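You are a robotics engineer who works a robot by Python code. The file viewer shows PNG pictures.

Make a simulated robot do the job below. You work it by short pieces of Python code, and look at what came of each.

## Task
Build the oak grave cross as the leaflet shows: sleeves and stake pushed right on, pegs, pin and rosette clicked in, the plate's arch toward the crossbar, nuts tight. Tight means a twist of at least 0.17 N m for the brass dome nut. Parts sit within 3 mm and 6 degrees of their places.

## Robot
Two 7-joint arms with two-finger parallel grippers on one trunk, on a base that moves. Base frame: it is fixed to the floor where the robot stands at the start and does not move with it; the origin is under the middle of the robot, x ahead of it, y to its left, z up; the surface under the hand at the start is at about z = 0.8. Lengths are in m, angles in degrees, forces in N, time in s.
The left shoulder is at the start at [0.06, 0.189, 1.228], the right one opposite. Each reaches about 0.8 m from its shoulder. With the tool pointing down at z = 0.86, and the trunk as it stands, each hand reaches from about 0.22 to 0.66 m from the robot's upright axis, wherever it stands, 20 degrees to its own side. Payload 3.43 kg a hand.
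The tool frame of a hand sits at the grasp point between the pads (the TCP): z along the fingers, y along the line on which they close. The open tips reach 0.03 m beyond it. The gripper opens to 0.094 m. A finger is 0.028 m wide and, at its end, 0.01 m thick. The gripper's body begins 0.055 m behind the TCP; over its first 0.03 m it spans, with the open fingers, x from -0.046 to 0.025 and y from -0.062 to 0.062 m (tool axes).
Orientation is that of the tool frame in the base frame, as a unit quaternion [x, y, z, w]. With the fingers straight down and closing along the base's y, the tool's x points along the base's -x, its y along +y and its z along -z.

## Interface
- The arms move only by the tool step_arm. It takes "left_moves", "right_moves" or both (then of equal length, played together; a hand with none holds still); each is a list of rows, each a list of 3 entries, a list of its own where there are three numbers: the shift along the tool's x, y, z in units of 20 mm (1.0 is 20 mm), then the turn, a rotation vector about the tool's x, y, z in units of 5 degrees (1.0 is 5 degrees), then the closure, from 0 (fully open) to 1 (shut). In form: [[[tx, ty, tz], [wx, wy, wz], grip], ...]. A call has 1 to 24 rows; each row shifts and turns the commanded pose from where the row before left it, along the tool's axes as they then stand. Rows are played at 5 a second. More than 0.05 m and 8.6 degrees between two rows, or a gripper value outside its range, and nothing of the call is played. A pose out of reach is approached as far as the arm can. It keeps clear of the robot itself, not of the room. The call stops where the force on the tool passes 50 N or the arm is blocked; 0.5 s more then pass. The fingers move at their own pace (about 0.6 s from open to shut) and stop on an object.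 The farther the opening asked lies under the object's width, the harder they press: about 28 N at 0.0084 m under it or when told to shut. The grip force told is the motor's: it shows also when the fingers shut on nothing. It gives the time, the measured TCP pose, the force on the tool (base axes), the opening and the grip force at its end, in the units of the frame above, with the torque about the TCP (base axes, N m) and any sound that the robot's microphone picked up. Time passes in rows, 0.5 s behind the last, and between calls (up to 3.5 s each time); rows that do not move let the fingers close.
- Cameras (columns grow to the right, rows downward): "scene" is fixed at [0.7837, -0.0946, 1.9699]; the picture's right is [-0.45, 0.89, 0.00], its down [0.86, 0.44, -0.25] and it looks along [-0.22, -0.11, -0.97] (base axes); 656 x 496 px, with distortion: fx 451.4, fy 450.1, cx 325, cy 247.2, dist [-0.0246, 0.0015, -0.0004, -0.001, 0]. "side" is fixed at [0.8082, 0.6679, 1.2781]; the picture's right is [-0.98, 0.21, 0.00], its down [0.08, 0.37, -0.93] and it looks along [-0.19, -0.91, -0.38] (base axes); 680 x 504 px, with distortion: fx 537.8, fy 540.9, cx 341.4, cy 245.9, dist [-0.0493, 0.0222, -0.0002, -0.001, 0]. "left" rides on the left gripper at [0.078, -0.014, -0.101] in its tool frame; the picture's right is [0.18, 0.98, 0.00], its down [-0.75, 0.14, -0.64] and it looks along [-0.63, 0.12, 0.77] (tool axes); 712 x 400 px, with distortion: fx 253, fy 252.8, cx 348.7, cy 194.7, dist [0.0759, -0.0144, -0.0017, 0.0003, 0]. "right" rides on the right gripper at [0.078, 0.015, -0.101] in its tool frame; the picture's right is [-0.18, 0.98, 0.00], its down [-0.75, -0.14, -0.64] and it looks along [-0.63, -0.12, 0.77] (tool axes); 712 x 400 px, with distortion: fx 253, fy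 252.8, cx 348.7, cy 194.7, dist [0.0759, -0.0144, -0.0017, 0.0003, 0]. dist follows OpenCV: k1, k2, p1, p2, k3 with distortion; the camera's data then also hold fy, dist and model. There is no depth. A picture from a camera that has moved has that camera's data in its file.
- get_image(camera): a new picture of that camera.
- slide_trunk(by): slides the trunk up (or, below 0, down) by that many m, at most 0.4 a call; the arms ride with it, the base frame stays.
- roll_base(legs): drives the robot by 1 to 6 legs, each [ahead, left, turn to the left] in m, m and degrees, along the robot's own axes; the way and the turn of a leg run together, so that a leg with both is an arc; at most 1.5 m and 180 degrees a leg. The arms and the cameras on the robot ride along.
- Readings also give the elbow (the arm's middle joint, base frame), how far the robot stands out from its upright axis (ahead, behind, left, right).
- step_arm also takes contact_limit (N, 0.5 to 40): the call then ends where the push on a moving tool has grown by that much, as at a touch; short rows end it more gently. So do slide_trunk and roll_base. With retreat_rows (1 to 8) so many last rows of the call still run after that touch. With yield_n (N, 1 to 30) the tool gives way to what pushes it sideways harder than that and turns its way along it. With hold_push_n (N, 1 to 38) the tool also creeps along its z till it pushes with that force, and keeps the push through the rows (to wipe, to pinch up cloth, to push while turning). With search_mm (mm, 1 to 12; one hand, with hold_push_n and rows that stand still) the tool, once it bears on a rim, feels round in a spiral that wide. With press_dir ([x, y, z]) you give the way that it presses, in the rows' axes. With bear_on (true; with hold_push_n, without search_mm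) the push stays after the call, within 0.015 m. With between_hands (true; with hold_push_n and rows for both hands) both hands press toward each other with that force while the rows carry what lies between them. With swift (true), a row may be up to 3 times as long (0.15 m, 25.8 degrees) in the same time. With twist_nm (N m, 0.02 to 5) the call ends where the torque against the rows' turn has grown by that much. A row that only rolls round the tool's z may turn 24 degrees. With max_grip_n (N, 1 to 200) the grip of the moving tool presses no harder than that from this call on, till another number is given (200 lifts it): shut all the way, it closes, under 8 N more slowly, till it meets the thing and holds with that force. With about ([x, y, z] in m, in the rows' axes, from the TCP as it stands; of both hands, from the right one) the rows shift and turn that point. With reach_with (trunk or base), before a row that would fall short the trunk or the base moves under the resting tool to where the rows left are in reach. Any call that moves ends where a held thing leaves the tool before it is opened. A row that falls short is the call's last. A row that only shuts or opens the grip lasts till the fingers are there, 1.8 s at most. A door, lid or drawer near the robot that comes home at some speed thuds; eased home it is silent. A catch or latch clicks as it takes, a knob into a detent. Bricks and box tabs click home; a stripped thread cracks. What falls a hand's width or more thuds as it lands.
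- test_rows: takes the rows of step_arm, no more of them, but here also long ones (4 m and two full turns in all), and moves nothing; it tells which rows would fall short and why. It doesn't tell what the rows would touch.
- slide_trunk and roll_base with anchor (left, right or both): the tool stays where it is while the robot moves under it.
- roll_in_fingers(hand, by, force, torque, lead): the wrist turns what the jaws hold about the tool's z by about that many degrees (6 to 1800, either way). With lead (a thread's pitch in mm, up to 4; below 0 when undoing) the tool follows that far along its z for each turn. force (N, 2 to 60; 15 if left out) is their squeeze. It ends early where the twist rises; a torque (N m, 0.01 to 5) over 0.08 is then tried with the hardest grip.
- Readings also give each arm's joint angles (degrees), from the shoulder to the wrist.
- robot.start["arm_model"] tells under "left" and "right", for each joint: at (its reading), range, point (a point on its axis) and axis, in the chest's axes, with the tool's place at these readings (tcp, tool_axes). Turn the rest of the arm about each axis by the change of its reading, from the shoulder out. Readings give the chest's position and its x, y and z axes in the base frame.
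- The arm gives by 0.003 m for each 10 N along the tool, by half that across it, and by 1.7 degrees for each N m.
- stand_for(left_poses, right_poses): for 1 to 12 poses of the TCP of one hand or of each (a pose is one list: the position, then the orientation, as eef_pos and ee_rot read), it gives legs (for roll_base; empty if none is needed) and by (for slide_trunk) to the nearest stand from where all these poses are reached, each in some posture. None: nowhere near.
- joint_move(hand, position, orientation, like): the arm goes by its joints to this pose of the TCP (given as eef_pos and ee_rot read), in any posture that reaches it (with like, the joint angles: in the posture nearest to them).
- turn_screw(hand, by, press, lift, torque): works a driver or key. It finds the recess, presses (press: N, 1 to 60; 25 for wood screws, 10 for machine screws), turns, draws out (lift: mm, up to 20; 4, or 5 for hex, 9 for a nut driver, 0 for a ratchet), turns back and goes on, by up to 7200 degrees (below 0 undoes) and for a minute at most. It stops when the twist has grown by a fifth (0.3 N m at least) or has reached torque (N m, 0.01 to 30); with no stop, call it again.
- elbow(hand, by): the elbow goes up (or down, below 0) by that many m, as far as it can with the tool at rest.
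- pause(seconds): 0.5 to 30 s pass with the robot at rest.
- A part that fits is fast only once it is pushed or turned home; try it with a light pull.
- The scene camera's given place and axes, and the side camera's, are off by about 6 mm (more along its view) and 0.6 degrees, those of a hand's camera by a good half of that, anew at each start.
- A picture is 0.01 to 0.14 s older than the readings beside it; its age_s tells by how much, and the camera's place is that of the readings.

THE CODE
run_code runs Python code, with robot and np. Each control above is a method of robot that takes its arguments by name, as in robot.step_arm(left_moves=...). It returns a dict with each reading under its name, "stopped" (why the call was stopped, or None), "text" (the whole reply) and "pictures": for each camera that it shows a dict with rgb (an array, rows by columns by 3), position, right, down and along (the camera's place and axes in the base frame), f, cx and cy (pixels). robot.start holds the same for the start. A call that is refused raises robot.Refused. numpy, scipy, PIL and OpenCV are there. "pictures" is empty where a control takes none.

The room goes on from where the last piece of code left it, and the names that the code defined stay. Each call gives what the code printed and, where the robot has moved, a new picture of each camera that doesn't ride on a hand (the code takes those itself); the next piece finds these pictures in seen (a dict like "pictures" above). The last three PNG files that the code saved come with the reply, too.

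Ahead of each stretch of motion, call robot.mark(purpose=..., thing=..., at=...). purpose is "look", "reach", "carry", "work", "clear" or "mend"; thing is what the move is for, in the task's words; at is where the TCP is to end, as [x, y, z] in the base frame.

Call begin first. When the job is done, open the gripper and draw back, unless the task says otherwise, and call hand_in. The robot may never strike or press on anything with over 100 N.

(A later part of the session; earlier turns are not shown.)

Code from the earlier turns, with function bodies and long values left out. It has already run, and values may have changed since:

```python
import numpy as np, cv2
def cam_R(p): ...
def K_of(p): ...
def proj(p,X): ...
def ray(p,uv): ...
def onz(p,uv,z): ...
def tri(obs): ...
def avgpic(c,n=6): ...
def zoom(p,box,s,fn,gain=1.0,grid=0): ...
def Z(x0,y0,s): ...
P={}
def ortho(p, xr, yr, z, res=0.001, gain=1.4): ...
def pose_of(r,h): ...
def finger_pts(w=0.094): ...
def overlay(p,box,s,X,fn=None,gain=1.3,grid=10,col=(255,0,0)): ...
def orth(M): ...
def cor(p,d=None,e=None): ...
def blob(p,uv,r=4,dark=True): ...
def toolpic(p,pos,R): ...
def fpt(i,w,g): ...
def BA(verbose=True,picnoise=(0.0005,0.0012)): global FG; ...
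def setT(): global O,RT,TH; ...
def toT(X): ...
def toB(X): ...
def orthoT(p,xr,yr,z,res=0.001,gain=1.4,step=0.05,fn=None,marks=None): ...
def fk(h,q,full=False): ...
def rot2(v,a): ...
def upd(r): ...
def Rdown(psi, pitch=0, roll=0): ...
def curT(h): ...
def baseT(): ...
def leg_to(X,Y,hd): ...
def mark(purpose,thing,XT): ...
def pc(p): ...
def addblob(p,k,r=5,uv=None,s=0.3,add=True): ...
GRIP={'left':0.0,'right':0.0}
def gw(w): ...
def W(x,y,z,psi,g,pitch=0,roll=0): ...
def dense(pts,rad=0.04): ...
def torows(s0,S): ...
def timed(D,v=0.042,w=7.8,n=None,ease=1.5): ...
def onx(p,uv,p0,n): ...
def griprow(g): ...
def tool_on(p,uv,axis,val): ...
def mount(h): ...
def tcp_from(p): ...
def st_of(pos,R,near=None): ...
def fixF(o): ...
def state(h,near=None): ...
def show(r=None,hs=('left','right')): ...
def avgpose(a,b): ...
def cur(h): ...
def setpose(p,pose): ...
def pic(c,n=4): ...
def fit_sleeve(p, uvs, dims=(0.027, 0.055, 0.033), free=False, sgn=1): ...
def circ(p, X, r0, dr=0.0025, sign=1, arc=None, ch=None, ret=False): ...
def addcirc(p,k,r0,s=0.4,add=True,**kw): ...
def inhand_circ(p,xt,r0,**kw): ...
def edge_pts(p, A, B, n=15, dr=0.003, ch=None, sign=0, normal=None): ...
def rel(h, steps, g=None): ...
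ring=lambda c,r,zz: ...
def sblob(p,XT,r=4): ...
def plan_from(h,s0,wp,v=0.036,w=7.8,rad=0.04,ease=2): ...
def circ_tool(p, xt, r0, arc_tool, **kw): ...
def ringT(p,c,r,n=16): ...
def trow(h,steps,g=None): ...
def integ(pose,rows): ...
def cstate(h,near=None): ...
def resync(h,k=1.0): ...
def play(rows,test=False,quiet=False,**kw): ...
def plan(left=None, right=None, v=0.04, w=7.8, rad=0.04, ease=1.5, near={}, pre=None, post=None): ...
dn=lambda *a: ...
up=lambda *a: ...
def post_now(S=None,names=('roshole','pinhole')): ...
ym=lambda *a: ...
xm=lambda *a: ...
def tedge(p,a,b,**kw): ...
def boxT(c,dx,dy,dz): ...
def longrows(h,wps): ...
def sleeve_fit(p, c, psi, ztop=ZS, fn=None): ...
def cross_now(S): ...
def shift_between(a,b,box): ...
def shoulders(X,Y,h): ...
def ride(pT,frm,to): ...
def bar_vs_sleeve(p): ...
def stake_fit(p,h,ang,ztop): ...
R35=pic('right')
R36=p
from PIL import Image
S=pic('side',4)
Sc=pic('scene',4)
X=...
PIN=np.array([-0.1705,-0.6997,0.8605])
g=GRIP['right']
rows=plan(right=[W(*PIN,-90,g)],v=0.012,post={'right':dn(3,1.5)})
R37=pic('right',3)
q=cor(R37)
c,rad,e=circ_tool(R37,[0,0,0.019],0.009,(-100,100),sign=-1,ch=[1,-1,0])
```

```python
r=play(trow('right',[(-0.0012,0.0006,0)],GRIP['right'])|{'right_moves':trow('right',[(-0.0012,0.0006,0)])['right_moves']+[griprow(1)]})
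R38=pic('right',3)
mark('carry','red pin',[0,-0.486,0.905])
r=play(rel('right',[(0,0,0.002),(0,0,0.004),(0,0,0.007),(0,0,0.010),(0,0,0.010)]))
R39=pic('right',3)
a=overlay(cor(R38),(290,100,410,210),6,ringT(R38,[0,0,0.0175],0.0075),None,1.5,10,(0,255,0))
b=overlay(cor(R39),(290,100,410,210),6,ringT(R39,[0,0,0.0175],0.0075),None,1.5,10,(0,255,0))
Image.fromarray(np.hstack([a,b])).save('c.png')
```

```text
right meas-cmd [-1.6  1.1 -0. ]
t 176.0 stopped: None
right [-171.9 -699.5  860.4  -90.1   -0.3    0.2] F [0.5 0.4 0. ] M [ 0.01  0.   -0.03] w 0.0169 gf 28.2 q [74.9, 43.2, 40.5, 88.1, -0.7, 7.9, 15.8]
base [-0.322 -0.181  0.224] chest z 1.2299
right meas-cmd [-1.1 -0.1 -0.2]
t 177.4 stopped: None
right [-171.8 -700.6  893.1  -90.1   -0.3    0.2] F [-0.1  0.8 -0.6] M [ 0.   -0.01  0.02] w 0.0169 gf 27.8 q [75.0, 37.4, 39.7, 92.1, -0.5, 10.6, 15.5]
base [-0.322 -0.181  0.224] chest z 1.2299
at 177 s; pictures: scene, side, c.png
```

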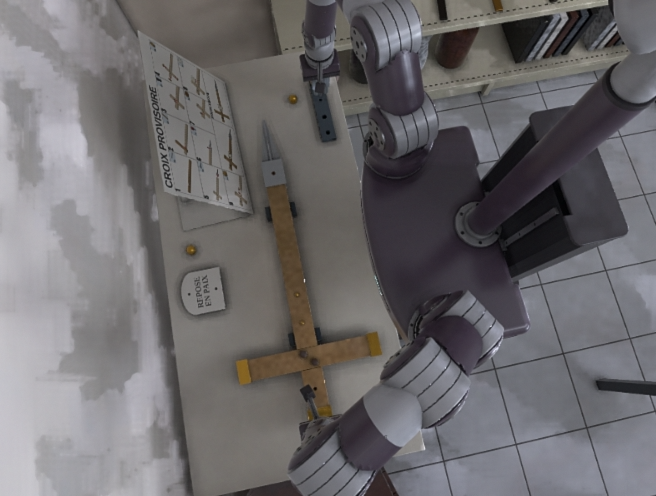

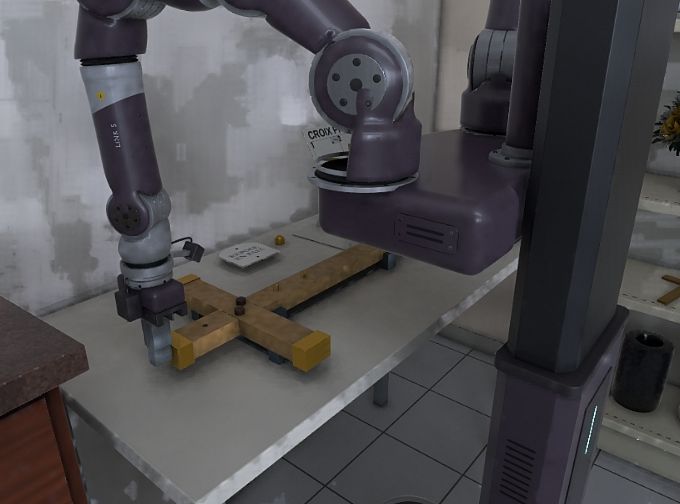

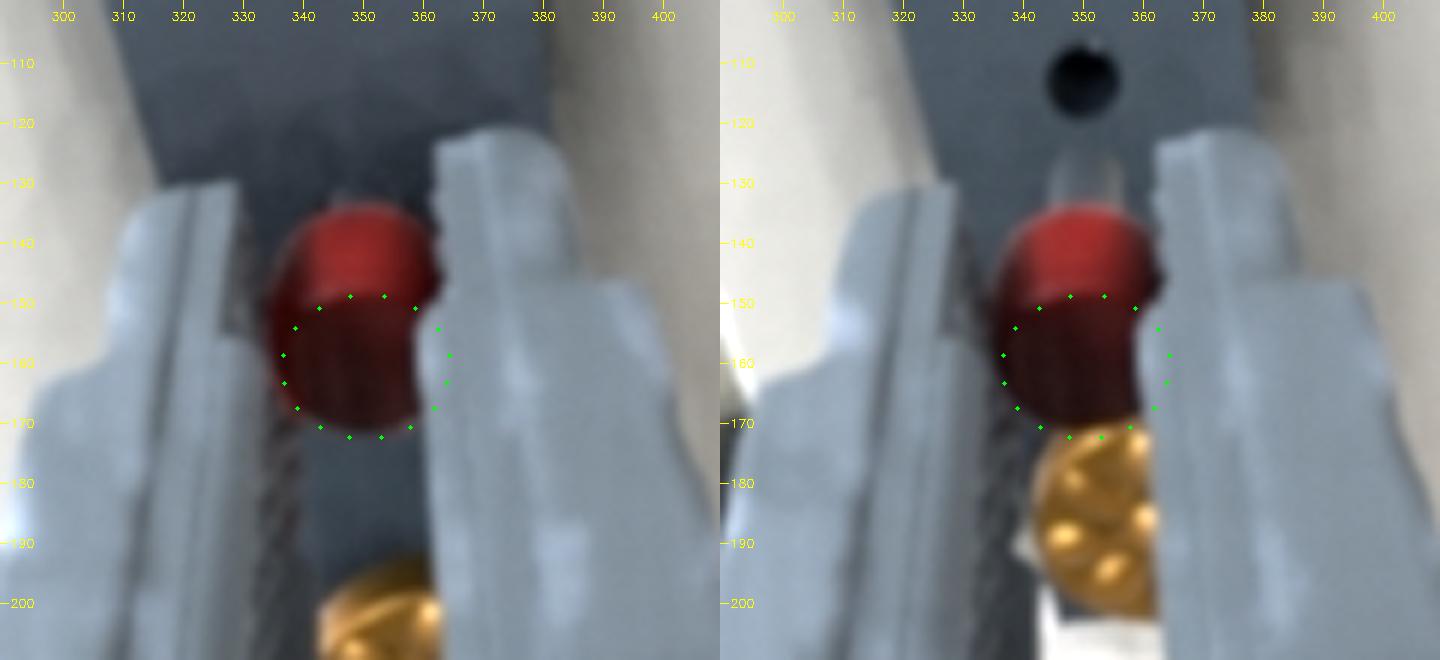

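```python
q=cor(R39)
pos,R=R39['tcp']
for z in (0.045,0.05,0.055,0.06,0.065,0.07):
    print(z,proj(q,[pos+R@np.array([0.0035,-0.0002,z]),pos+R@np.array([0.0,-0.0002,z])]).round(1).tolist())
zoom(R39,(325,100,375,150),16,'z1.png',gain=1.8,grid=5)
c,rad,res,uv=circ(R39,toB([-0.171,-0.700,0.814]),0.0045); print('rack hole',toT(c).round(4),rad,res,uv)
play(plan(right=[W(-0.165,-0.69,0.925,-90,1),W(0,-0.486,0.925,-90,1)]),test=True);
```

```text
0.045 [[348.7, 131.7], [349.7, 136.9]]
0.05 [[348.6, 128.0], [349.7, 133.2]]
0.055 [[348.6, 124.5], [349.6, 129.6]]
0.06 [[348.6, 121.2], [349.6, 126.2]]
0.065 [[348.5, 118.0], [349.5, 122.9]]
0.07 [[348.5, 114.9], [349.5, 119.8]]
rack hole [-0.1717 -0.7004  0.814 ] 0.004195774992527767 7.654746782057584e-05 [349.99567678 113.42802484]
9 rows: every row is in reach
at 177 s; pictures: scene, side, z1.png
```

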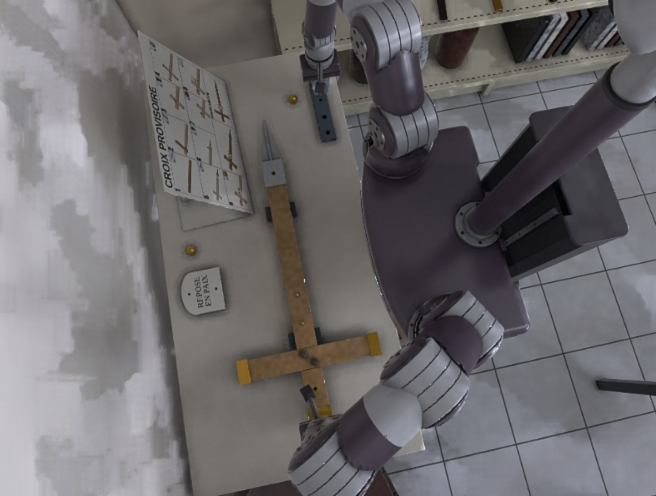

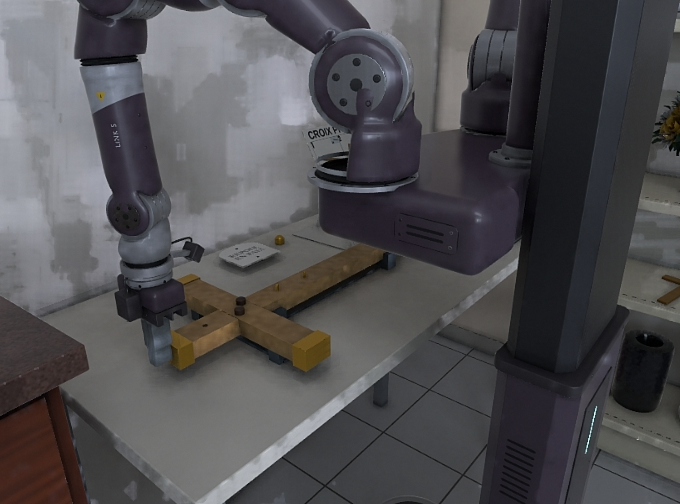

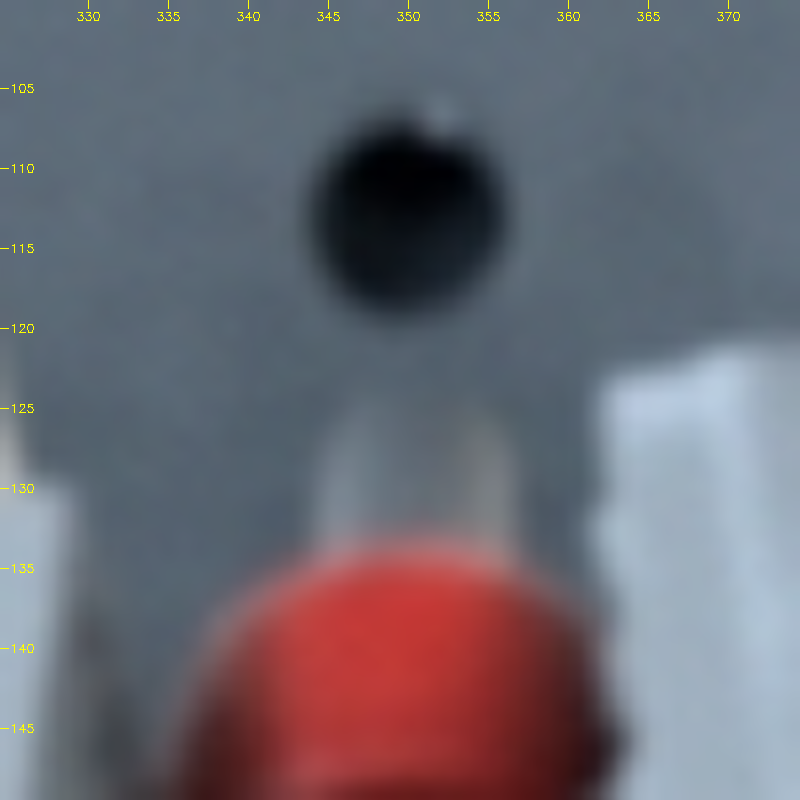

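```python
mark('carry','red pin',[0,-0.486,0.921])
resync('right',0.5)
rows=plan(right=[W(-0.160,-0.685,0.932,-90,1),W(-0.012,-0.501,0.935,-90,1),W(0,-0.486,0.921,-90,1)],rad=0.03,post={'right':dn(3,1.5)})
r=play(rows)
R40=pic('right',4)
q=cor(R40)
zoom(R40,(310,85,390,165),11,'z1.png',gain=1.4,grid=5)
c,rad,res,uv=circ(R40,toB([0,-0.486,0.855]),0.0047); print('hole',toT(c).round(4),rad,res,uv, ((c-R40['tcp'][0])@R40['tcp'][1]).round(4))
```

```text
right meas-cmd [-0.7  1.6  0.4]
t 180.0 stopped: None
right [  -0.7 -484.4  921.4  -89.7   -0.     0. ] F [-0.1  0.2 -0.4] M [-0.03 -0.01  0.02] w 0.0169 gf 27.8 q [24.2, 27.1, 42.3, 107.1, 1.6, 3.5, 63.8]
base [-0.322 -0.181  0.224] chest z 1.2288
hole [-0.0034 -0.4853  0.855 ] 0.0035721346240866992 0.000659916741750493 [346.19157809 123.99565471] [-0.0009 -0.0027  0.0664]
at 180 s; pictures: scene, side, z1.png
```

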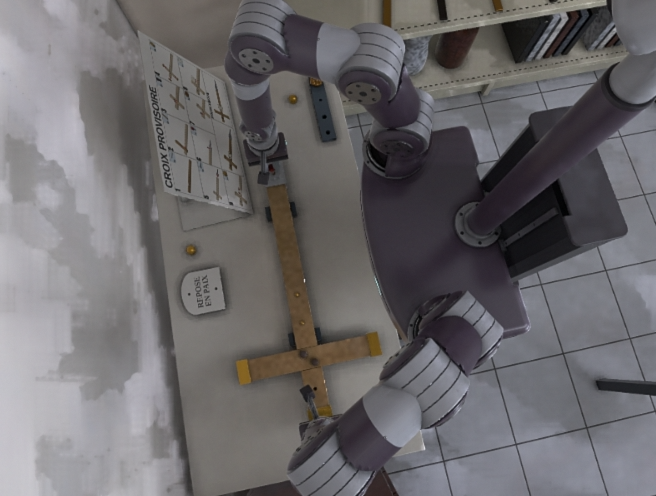

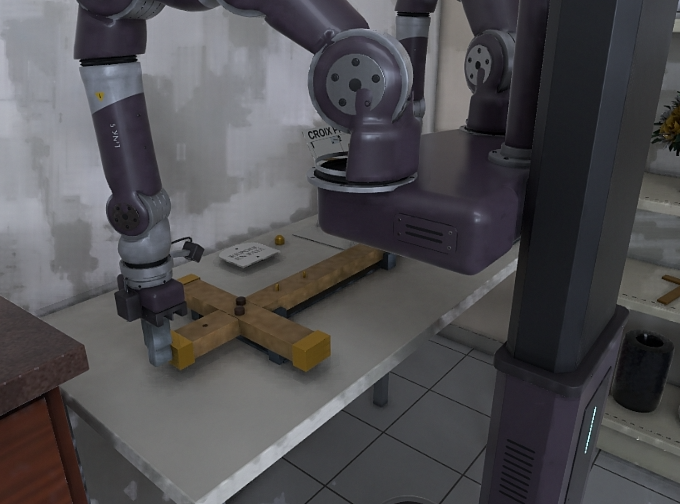

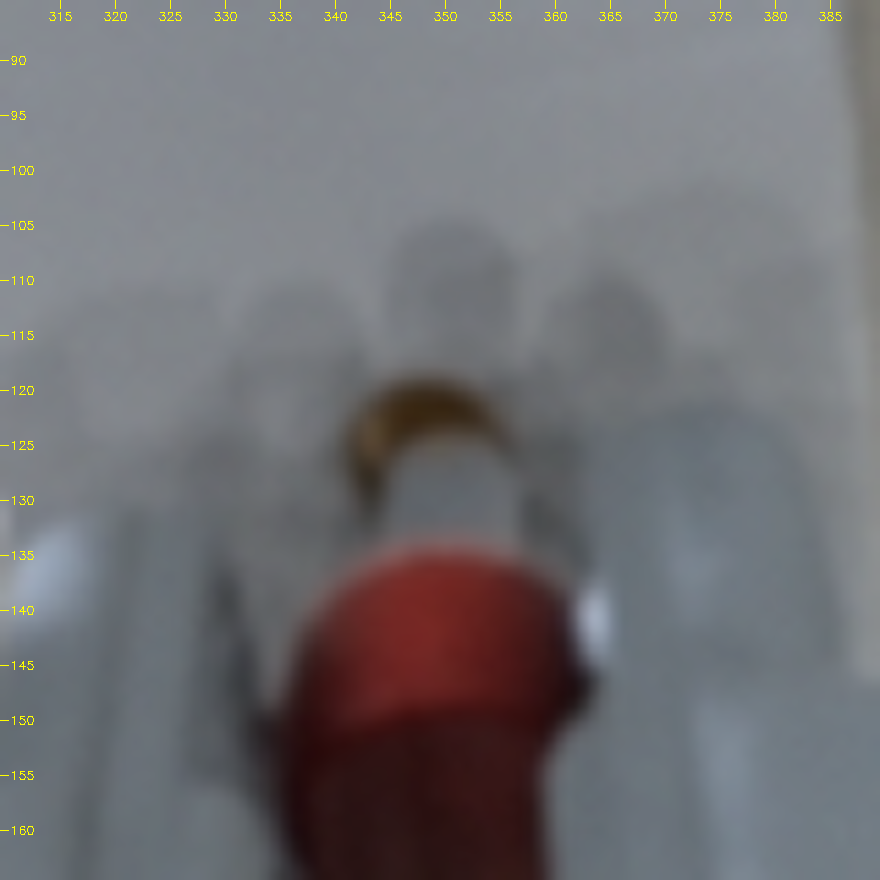

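```python
c,rad,e=circ_tool(R40,[-0.002,-0.0013,0.0664],0.0049,(105,255),dr=0.0015,ch=[0,0,1]); print(c.round(4),rad,e)
c2,rad2,e2=circ_tool(R40,[0,0,0.031],0.009,(110,250),dr=0.002,sign=-1,ch=[1,-1,0]); print(c2.round(4),rad2,e2)
overlay(cor(R40),(330,105,370,145),22,ringT(R40,[-0.002,-0.0013,0.0664],0.0049,24)+ringT(R40,[0.0002,0.0004,0.056],0.004,24),'c.png',1.6,5,(0,255,0));
```

```text
[-0.0032 -0.0017  0.0664] 0.005451637762513833 5.6057528614063094e-05
[0.0019 0.     0.031 ] 0.0068636608640862224 5.4692647361671495e-05
at 180 s; pictures: c.png
```

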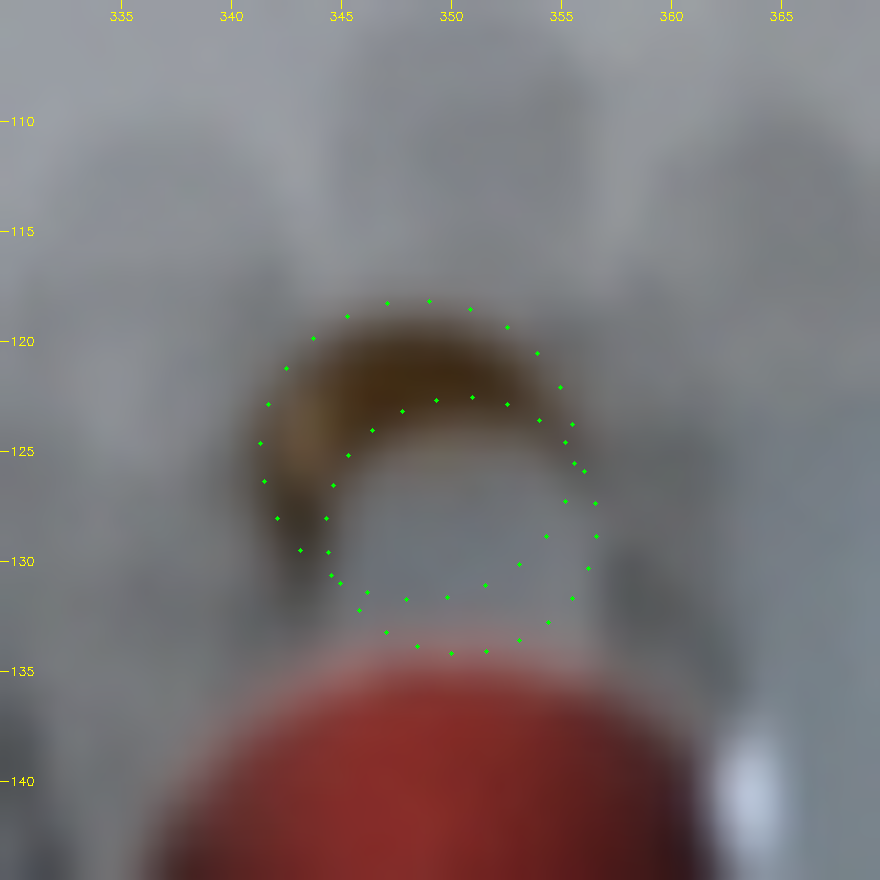

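```python
mark('work','red pin',[-0.002,-0.487,0.888])
r=play(trow('right',[(-0.0018,-0.0014,0.003),(-0.0005,-0.0004,0.003)]))
R41=pic('right',4)
dz=R41['tcp'][0][2]-0.855
c,rad,e=circ_tool(R41,[0,0,dz],0.0049,(105,255),dr=0.0015,ch=[0,0,1]); print(c.round(4),rad,e)
overlay(cor(R41),(330,105,370,145),22,ringT(R41,[-0.0002,0.0004,dz],0.0049,24),'c.png',1.6,5,(0,255,0));
```

```text
right meas-cmd [0.9 1.4 0.6]
t 180.8 stopped: None
right [  -1.  -486.6  915.6  -89.7   -0.     0.1] F [ 1.1 -0.2 -0.7] M [-0.01 -0.02 -0.05] w 0.0169 gf 27.9 q [24.9, 28.1, 42.7, 106.4, 1.9, 2.8, 62.9]
base [-0.322 -0.181  0.224] chest z 1.2288
[-0.      0.0001  0.0606] 0.005138502406246138 6.211367950690987e-05
at 181 s; pictures: scene, side, c.png
```

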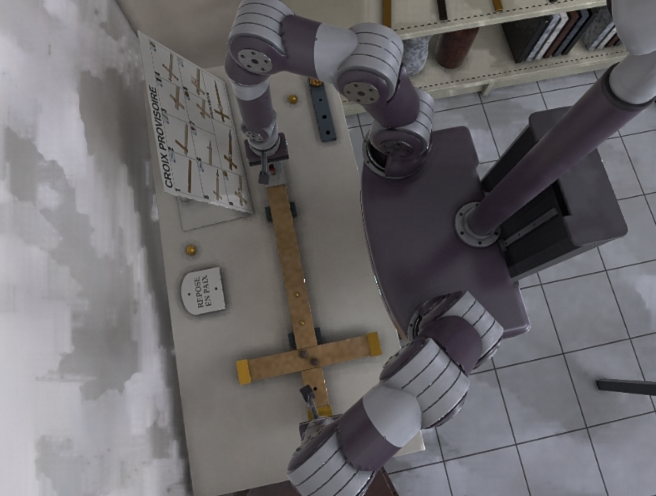

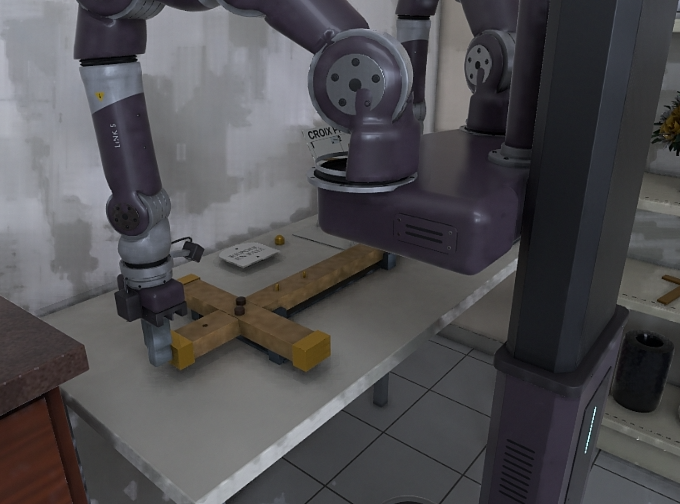

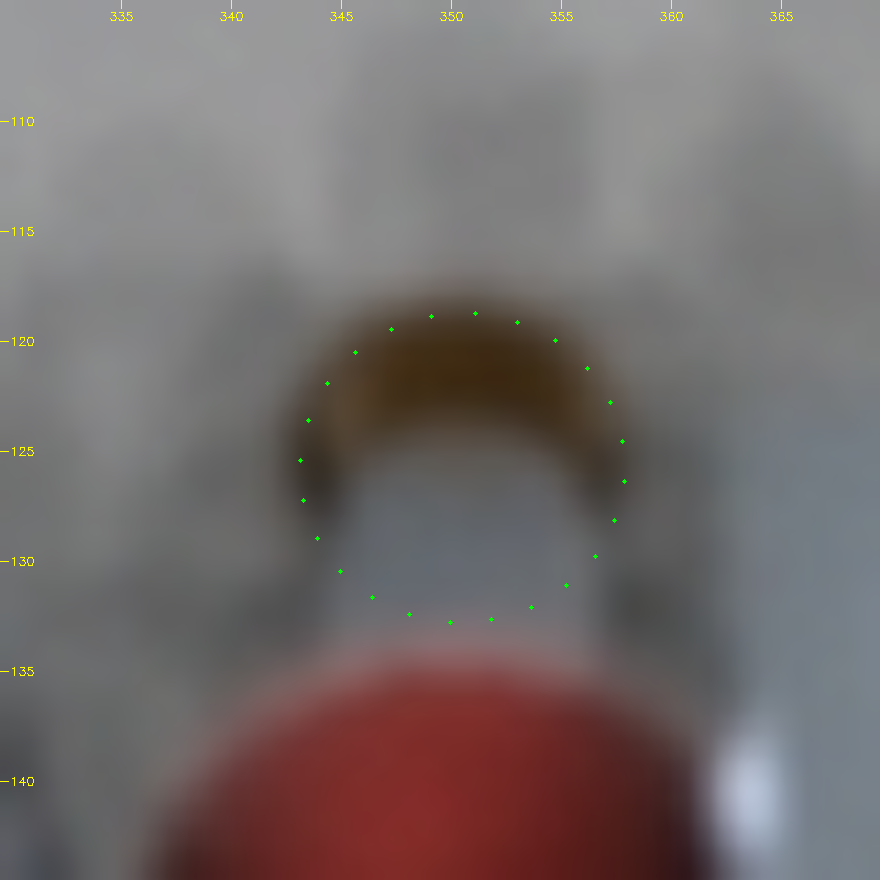

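```python
r=play(trow('right',[(0,0,0.003)]*10),contact_limit=7)
R42=pic('right',3)
overlay(cor(R42),(290,100,410,210),7,ringT(R42,[0,0,0.0175],0.0075),'c.png',1.5,10,(0,255,0));
```

```text
t 183.2 stopped: stopped in row 9 (right hand): the force on the tool changed by as much as was asked; the commanded pose now lies on the row's line, as far along as the tool got
   ["stopped in row 9 (right hand): the force on the tool changed by as much as was asked; the commanded pose now lies on the row's line, as far along as the tool got"]
right [  -2.3 -487.1  894.5  -89.7    0.1    0.2] F [ 0.2  1.4 -2.6] M [ 0.06  0.01 -0.03] w 0.0169 gf 27.9 q [25.1, 30.6, 45.9, 102.1, 4.6, 1.5, 60.0]
base [-0.322 -0.181  0.224] chest z 1.2287
at 183 s; pictures: scene, side, c.png
```

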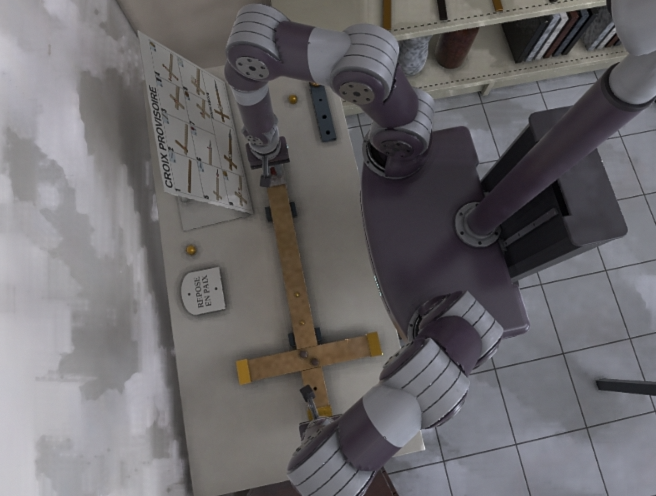

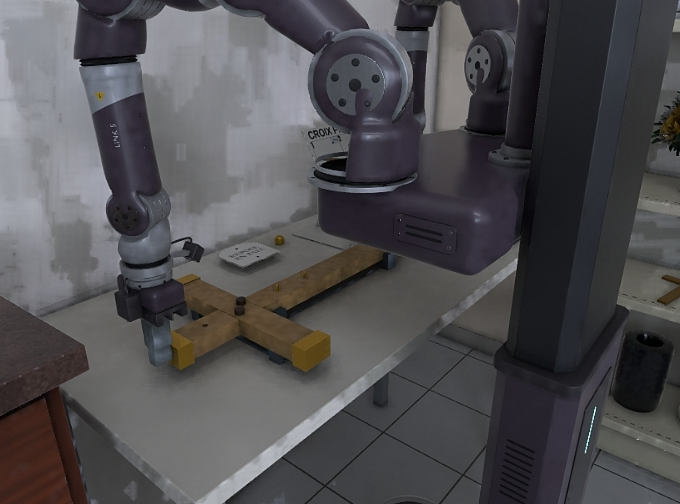

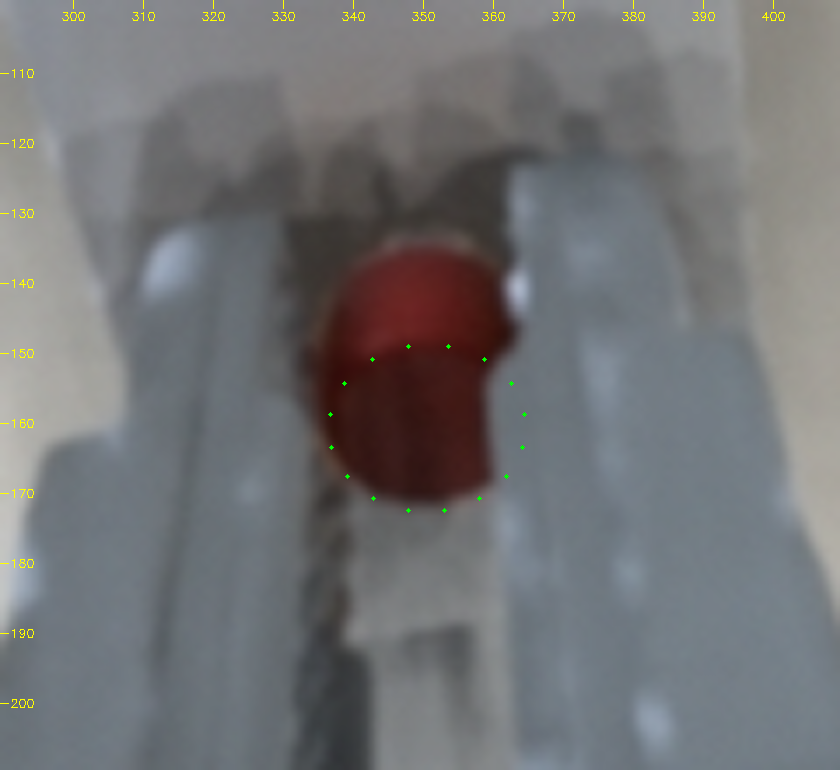

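```python
r=play(trow('right',[(0,0,0.002)]*7),contact_limit=15)
R43=pic('right',3)
overlay(cor(R43),(290,100,410,210),7,ringT(R43,[0,0,0.0175],0.0075),'c.png',1.5,10,(0,255,0));
```

```text
right meas-cmd [0.6 0.5 5.7]
t 184.9 stopped: None
   ['heard: snap']
right [  -1.7 -486.5  886.2  -89.6    0.1    0. ] F [ 0.1  1.2 13.4] M [0.07 0.04 0.03] w 0.0169 gf 27.5 q [25.1, 31.3, 48.2, 99.3, 5.5, 1.3, 59.0]
base [-0.322 -0.181  0.224] chest z 1.23
at 185 s; pictures: scene, side, c.png
```

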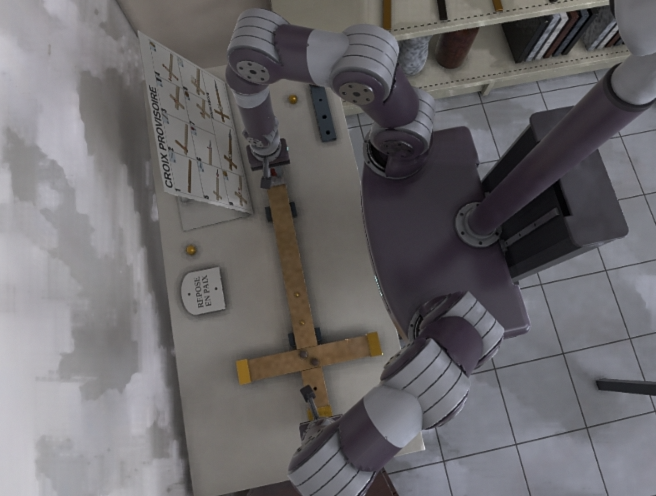

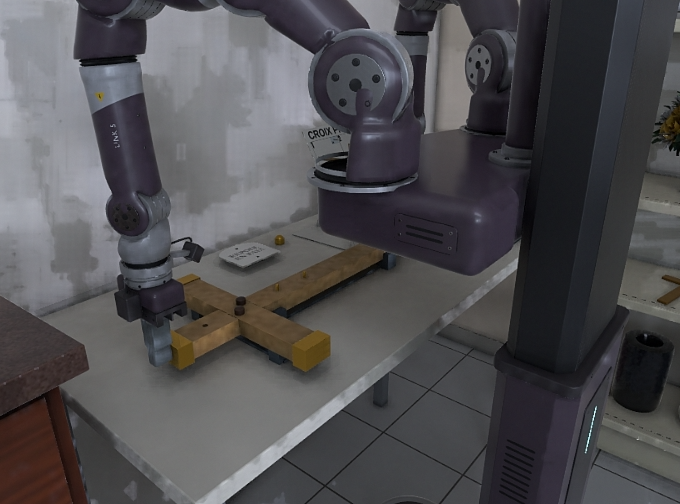

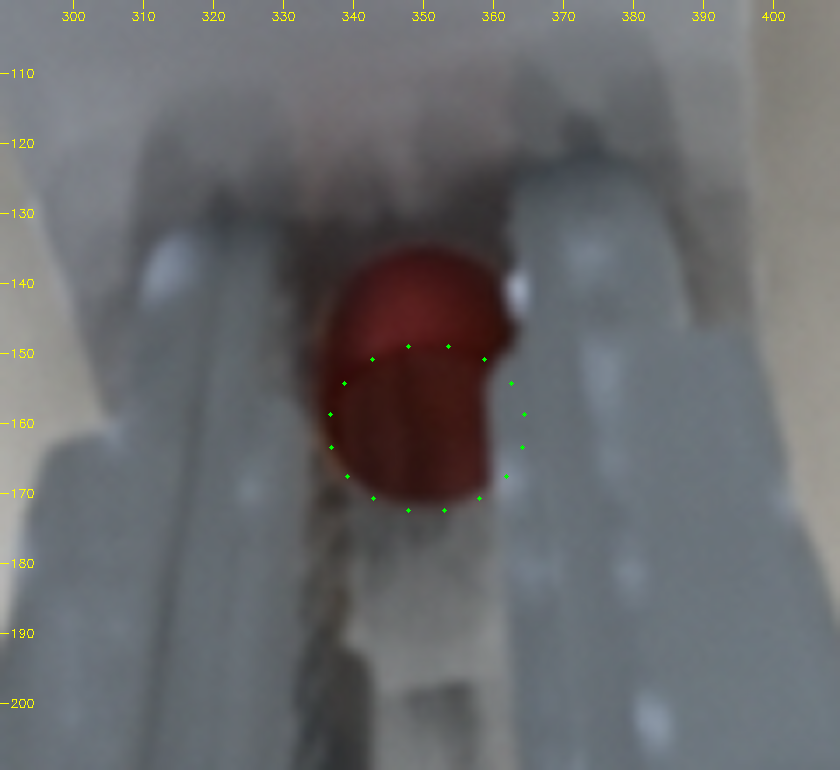

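```python
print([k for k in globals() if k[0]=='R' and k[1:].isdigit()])
ims=[]
for p_ in (R35,R37,R39):
    uv=proj(cor(p_),toB([-0.170,-0.761,0.824]))[0]; b=(int(uv[0])-35,int(uv[1])-35,int(uv[0])+35,int(uv[1])+35)
    X=[toB([-0.170+0.017*np.cos(t),-0.761+0.017*np.sin(t),z]) for t in np.linspace(0,6.28,16,endpoint=False) for z in (0.826,)]
    ims.append(overlay(cor(p_),b,9,X,None,1.4,10,(0,255,0)))
Image.fromarray(np.hstack(ims)).save('c.png')
print({k:np.round(toT(v),4).tolist() for k,v in P.items() if 'ros' in k.lower()} if isinstance(P,dict) else P)
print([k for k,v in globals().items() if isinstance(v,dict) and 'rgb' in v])
```

```text
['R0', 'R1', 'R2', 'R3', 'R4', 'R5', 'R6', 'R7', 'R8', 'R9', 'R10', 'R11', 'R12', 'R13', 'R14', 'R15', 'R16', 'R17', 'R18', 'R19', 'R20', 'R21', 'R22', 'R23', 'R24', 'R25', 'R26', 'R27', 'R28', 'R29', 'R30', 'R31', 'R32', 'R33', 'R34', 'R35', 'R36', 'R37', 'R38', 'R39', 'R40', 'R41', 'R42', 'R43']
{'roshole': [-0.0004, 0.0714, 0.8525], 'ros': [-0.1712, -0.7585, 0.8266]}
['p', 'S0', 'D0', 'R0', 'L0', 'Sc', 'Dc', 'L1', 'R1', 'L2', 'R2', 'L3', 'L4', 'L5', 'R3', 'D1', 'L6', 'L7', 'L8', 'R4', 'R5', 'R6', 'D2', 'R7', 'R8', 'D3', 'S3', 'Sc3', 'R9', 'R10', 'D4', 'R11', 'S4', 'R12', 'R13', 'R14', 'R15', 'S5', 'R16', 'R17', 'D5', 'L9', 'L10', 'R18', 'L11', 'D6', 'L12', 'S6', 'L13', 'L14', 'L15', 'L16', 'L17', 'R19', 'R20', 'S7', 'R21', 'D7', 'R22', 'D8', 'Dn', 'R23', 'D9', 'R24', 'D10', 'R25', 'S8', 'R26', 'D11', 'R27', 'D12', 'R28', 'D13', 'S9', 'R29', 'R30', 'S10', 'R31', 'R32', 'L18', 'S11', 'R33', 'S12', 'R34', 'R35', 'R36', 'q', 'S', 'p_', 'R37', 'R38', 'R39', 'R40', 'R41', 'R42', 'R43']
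at 185 s; pictures: c.png
```

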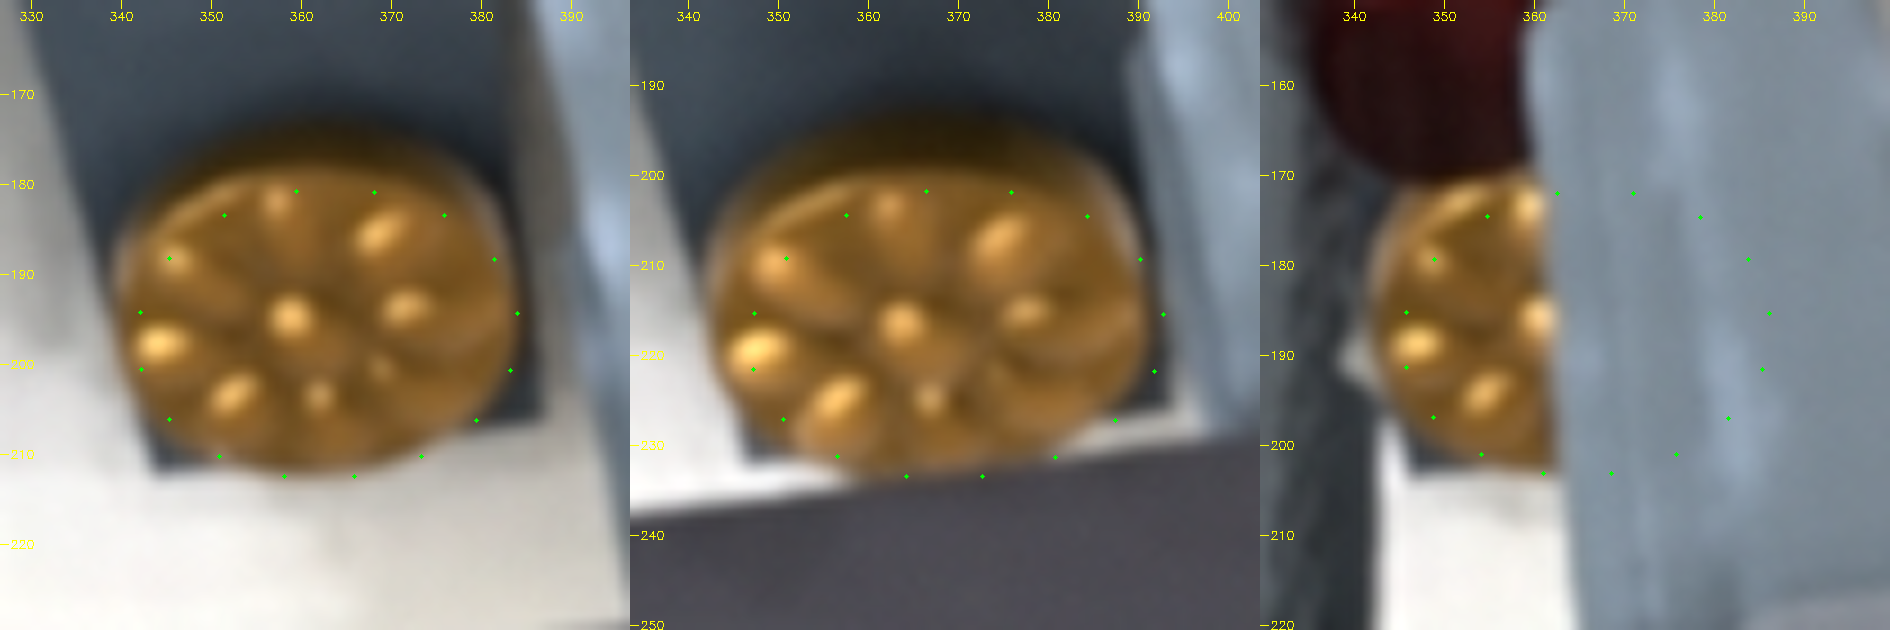

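```python
for p_,top,bot,far in ((R35,(360.5,178.3),(361.5,172.3),(362,212.7)),(R37,(365.5,199.2),(366,192.5),(366,234.3))):
    q=cor(p_)
    for z in (0.822,0.824,0.826,0.828):
        a=toT(onz(q,top,z))[0]; b=toT(onz(q,far,z))[0]
        zs=np.linspace(0.81,0.83,41); yb=np.array([toT(onz(q,bot,zz))[0][1] for zz in zs]); zb=np.interp(a[1],yb,zs)
        print(z,a.round(4),b.round(4),'centre',round((a[1]+b[1])/2,4),'dia',round(a[1]-b[1],4),'bottom',round(zb,4))
# rack holes
for p_ in (R35,R37,R39):
    c,rad,res,uv=circ(p_,toB([-0.171,-0.640,0.814]),0.006); print('rack hole',toT(c).round(4),round(rad,4),res,uv)
# side views of the rosette in earlier pictures
ims=[]
for nm in ['R1','R2','R3','R4','R5','R6','R7','R8','R9','R13','R14','R15','R19','R20','R21','R22','R23','R33','R34']:
    p_=globals()[nm]; q=cor(p_); X=toB([-0.1712,-0.7604,0.822]); d=X-np.array(q['position'])
    if d@np.array(q['along'])>0:
        uv=proj(q,X)[0]
        if 20<uv[0]<690 and 20<uv[1]<380: print(nm,uv.round(0),np.linalg.norm(d).round(2),np.degrees(np.arcsin(-d[2]/np.linalg.norm(d))).round(0))
```

```text
0.822 [-0.1691 -0.7448  0.822 ] [-0.1737 -0.7816  0.822 ] centre -0.7632 dia 0.0368 bottom 0.8142
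0.824 [-0.169  -0.7433  0.824 ] [-0.1735 -0.7796  0.824 ] centre -0.7615 dia 0.0363 bottom 0.8163
0.826 [-0.1688 -0.7419  0.826 ] [-0.1733 -0.7777  0.826 ] centre -0.7598 dia 0.0359 bottom 0.8183
0.828 [-0.1687 -0.7404  0.828 ] [-0.1731 -0.7758  0.828 ] centre -0.7581 dia 0.0354 bottom 0.8204
0.822 [-0.1705 -0.745   0.822 ] [-0.1758 -0.7827  0.822 ] centre -0.7639 dia 0.0376 bottom 0.8147
0.824 [-0.1704 -0.7433  0.824 ] [-0.1755 -0.7803  0.824 ] centre -0.7618 dia 0.0371 bottom 0.8168
0.826 [-0.1702 -0.7415  0.826 ] [-0.1753 -0.778   0.826 ] centre -0.7598 dia 0.0365 bottom 0.8189
0.828 [-0.1701 -0.7398  0.828 ] [-0.1751 -0.7757  0.828 ] centre -0.7577 dia 0.036 bottom 0.821
rack hole [-0.1709 -0.6451  0.814 ] 0.0065 6.750098933017016e-05 [327.34120253  22.10064457]
rack hole [-0.1721 -0.6448  0.814 ] 0.0066 5.0406757487679154e-05 [330.42445574  32.81491593]
rack hole [-0.1715 -0.6449  0.814 ] 0.0065 5.424524378441851e-05 [332.05237918  17.73493322]
R9 [329.  88.] 0.17 56.0
R22 [122. 209.] 0.78 10.0
R23 [113. 320.] 0.6 14.0
R33 [256. 333.] 0.4 21.0
R34 [258. 334.] 0.4 21.0
at 185 s; pictures: none, as the robot has not moved
```

```python
ims=[]
for nm in ['R34','R23']:
    p_=globals()[nm]; q=cor(p_)
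    uv=proj(q,toB([-0.1712,-0.7598,0.822]))[0]; b=(int(uv[0])-35,int(uv[1])-35,int(uv[0])+35,int(uv[1])+35)
    X=[toB([-0.1712+0.018*np.cos(t),-0.7598+0.018*np.sin(t),z]) for t in np.linspace(0,6.28,16,endpoint=False) for z in (0.826,0.818)]
    X+=[toB([-0.1712+0.009*np.cos(t),-0.7+0.009*np.sin(t),z]) for t in np.linspace(0,6.28,8,endpoint=False) for z in (0.843,0.829)]
    ims.append(overlay(q,b,11,X,None,1.3,10,(0,255,0)))
Image.fromarray(np.hstack(ims)).save('c.png')
S=pic('scene',6); q=cor(S); uv=proj(q,toB([-0.1712,-0.7598,0.822]))[0]; b=(int(uv[0])-25,int(uv[1])-20,int(uv[0])+25,int(uv[1])+40)
X=[toB([-0.1712+0.018*np.cos(t),-0.7598+0.018*np.sin(t),z]) for t in np.linspace(0,6.28,16,endpoint=False) for z in (0.826,)]
overlay(q,b,12,X,'d.png',1.3,10,(0,255,0));
```

```text
at 185 s; pictures: c.png, d.png
```

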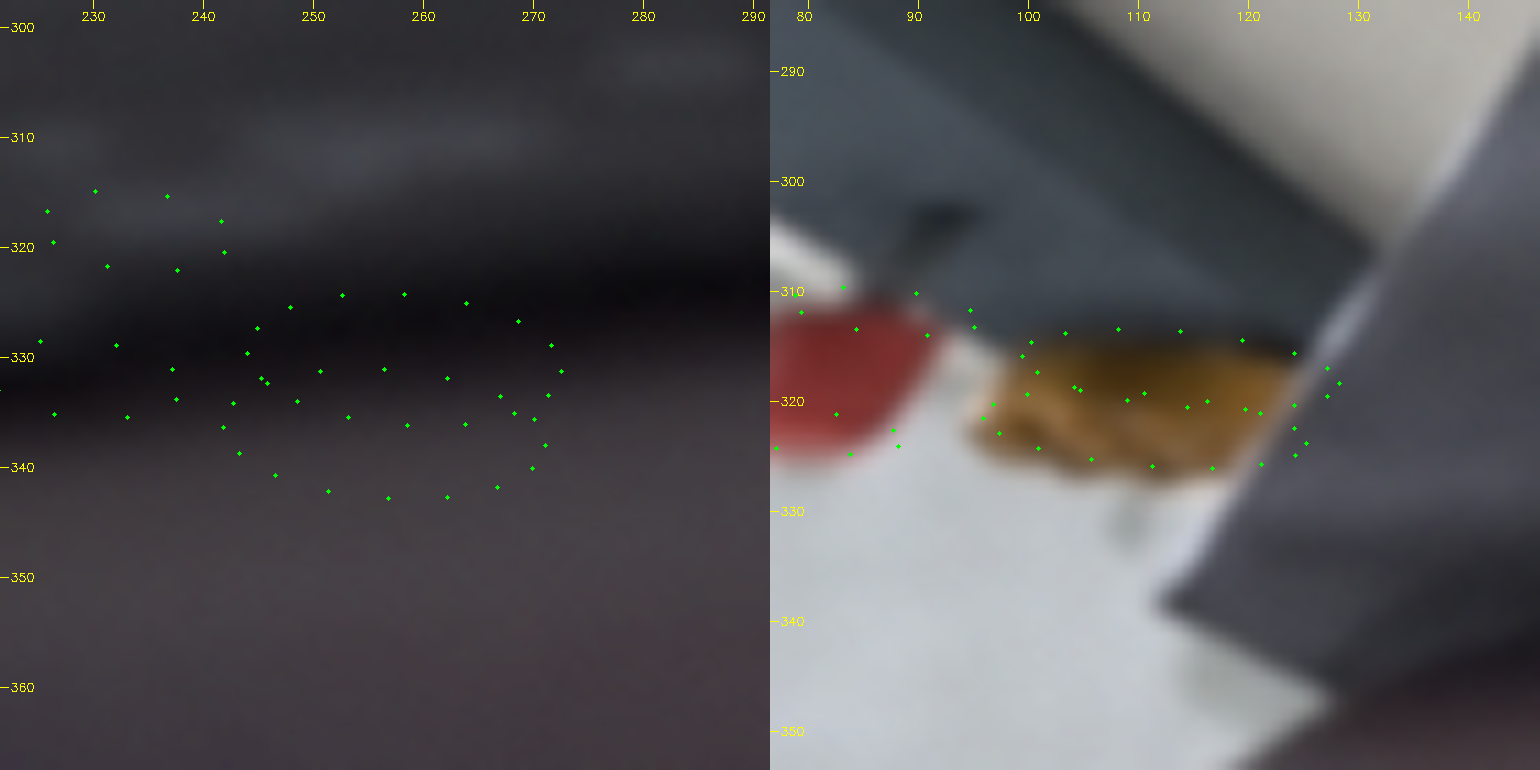

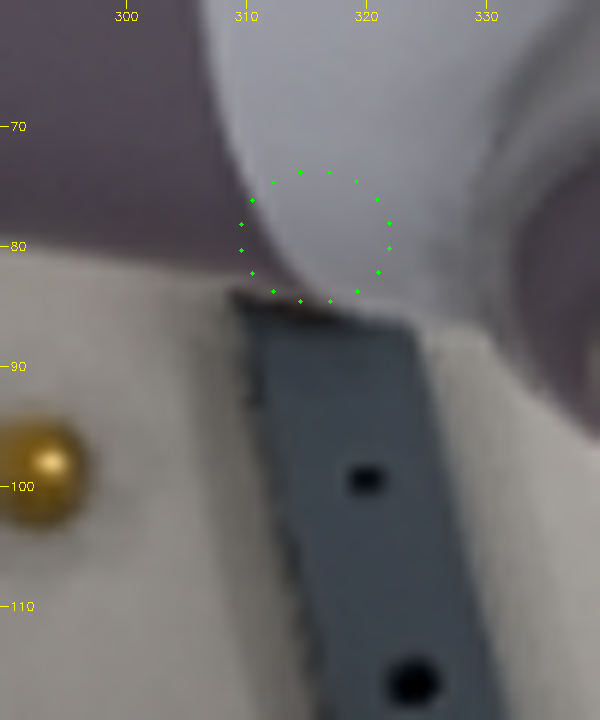

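```python
mark('work','red pin',[-0.002,-0.487,0.888])
r=play(trow('right',[(0,0,-0.004),(0,0,-0.003),(0,0,0),(0,0,0)]))
R44=pic('right',3)
overlay(cor(R44),(290,100,410,210),7,ringT(R44,[0,0,0.0175],0.0075),'c.png',1.5,10,(0,255,0));
show(None,['left'])
print(robot.start['arm_model']['left'].keys() if isinstance(robot.start['arm_model']['left'],dict) else robot.start['arm_model']['left'])
print(robot.start['arm_model']['right'])
```

```text
right meas-cmd [ 0.6  0.6 -1. ]
t 185.8 stopped: None
right [  -1.7 -486.5  886.5  -89.7    0.     0.1] F [-0.1 -1.4 -7. ] M [-0.09  0.01 -0.01] w 0.0169 gf 27.6 q [24.9, 31.3, 47.6, 100.3, 5.1, 0.8, 59.6]
base [-0.322 -0.181  0.224] chest z 1.229
left [ -2.6 153.9 860.9  90.   -0.2   0.2] F [ 0.1  2.5 -1. ] M [ 0.05 -0.02  0.  ] w 0.0001 gf 21.6 q [29.4, 45.3, 33.3, 105.1, 1.1, -4.1, 59.4]
base [-0.322 -0.181  0.224] chest z 1.229
dict_keys(['at', 'range', 'point', 'axis', 'slides', 'tcp', 'tool_axes'])
{'at': [60.16, 18.06, 26.1, 103.88, -0.01, 31.95, -60.16], 'range': [[-129.0, 129.0], [-18.0, 155.0], [-26.0, 95.0], [2.0, 147.0], [-164.0, 164.0], [-115.0, 55.0], [-172.0, 172.0]], 'point': [[0.0588, -0.1877, -0.0994], [0.0587, -0.1877, 0.0006], [0.0831, -0.2302, 0.1516], [0.1504, -0.3476, 0.2416], [0.1879, -0.413, 0.1866], [0.2365, -0.4975, 0.0307], [0.2365, -0.4976, -0.0393]], 'axis': [[0.001, -0.001, -1.0], [0.8674, 0.4976, 0.0004], [0.8674, 0.4976, 0.0004], [0.8674, 0.4976, 0.0004], [0.2642, -0.4599, -0.8477], [0.8673, 0.4977, 0.0004], [0.001, -0.001, -1.0]], 'slides': [False, False, False, False, False, False, False], 'tcp': [0.2367, -0.4978, -0.1743], 'tool_axes': [[-1.0, -0.0002, -0.001], [-0.0002, 1.0, -0.001], [0.001, -0.001, -1.0]]}
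at 186 s; pictures: scene, side, c.png
```

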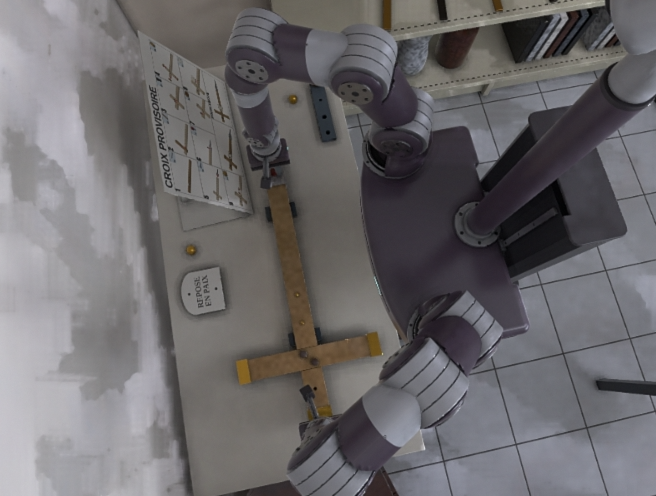

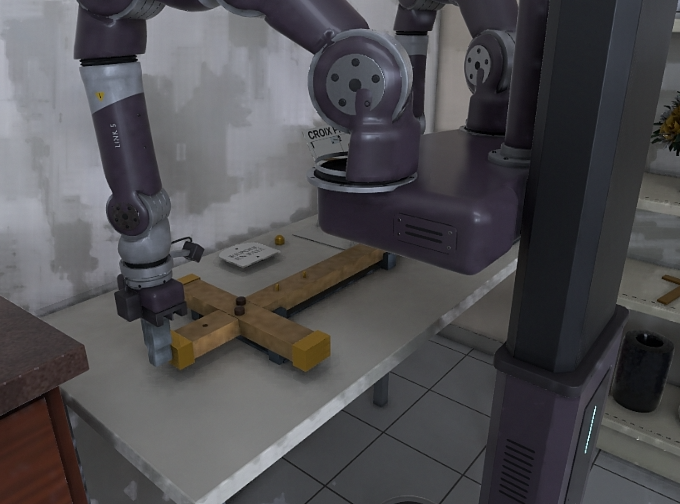

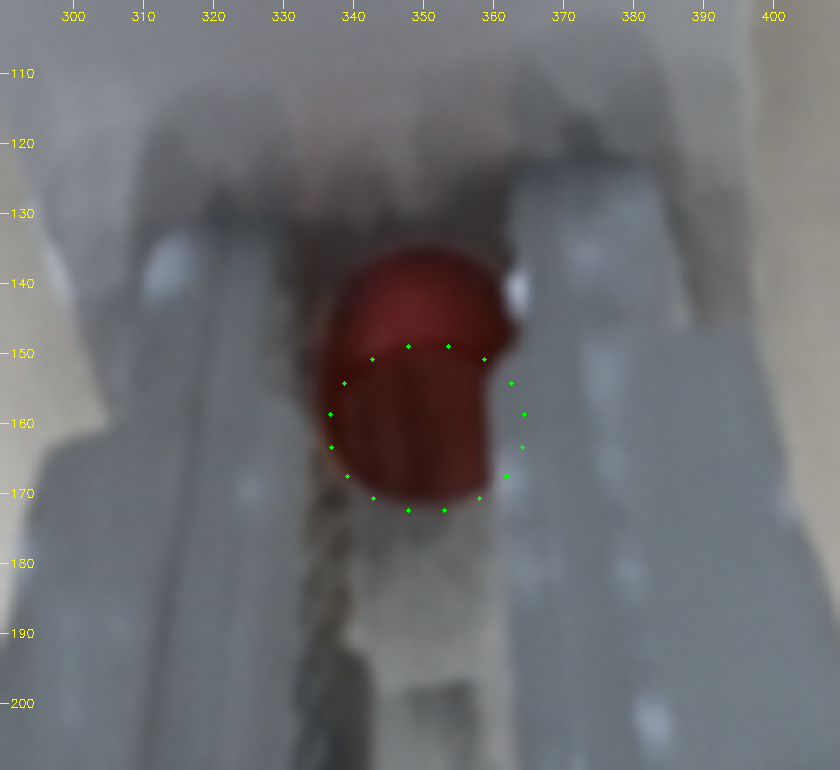

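```python
def tl(L,R):
    a=longrows('left',L); b=longrows('right',R)
    if isinstance(a,dict): a=a['left_moves']; b=b['right_moves']
    return robot.test_rows(left_moves=a,right_moves=b)['text']
for park in ([0.0,0.20,0.96,45],[-0.05,0.25,0.96,30],[-0.10,0.28,0.96,30]):
    Lp=W(*park,gw(0.03))
    print(park,tl([Lp]*5,[W(-0.171,-0.76,0.93,-90,1),W(-0.06,-0.45,0.93,-80,1),W(-0.01,-0.1,0.93,-55,1),W(-0.002,0.069,0.92,-45,1),W(-0.002,0.069,0.88,-45,1)]))
```

```text
[0.0, 0.2, 0.96, 45] every row is in reach
[-0.05, 0.25, 0.96, 30] every row is in reach
[-0.1, 0.28, 0.96, 30] every row is in reach
at 186 s; pictures: scene, side
```

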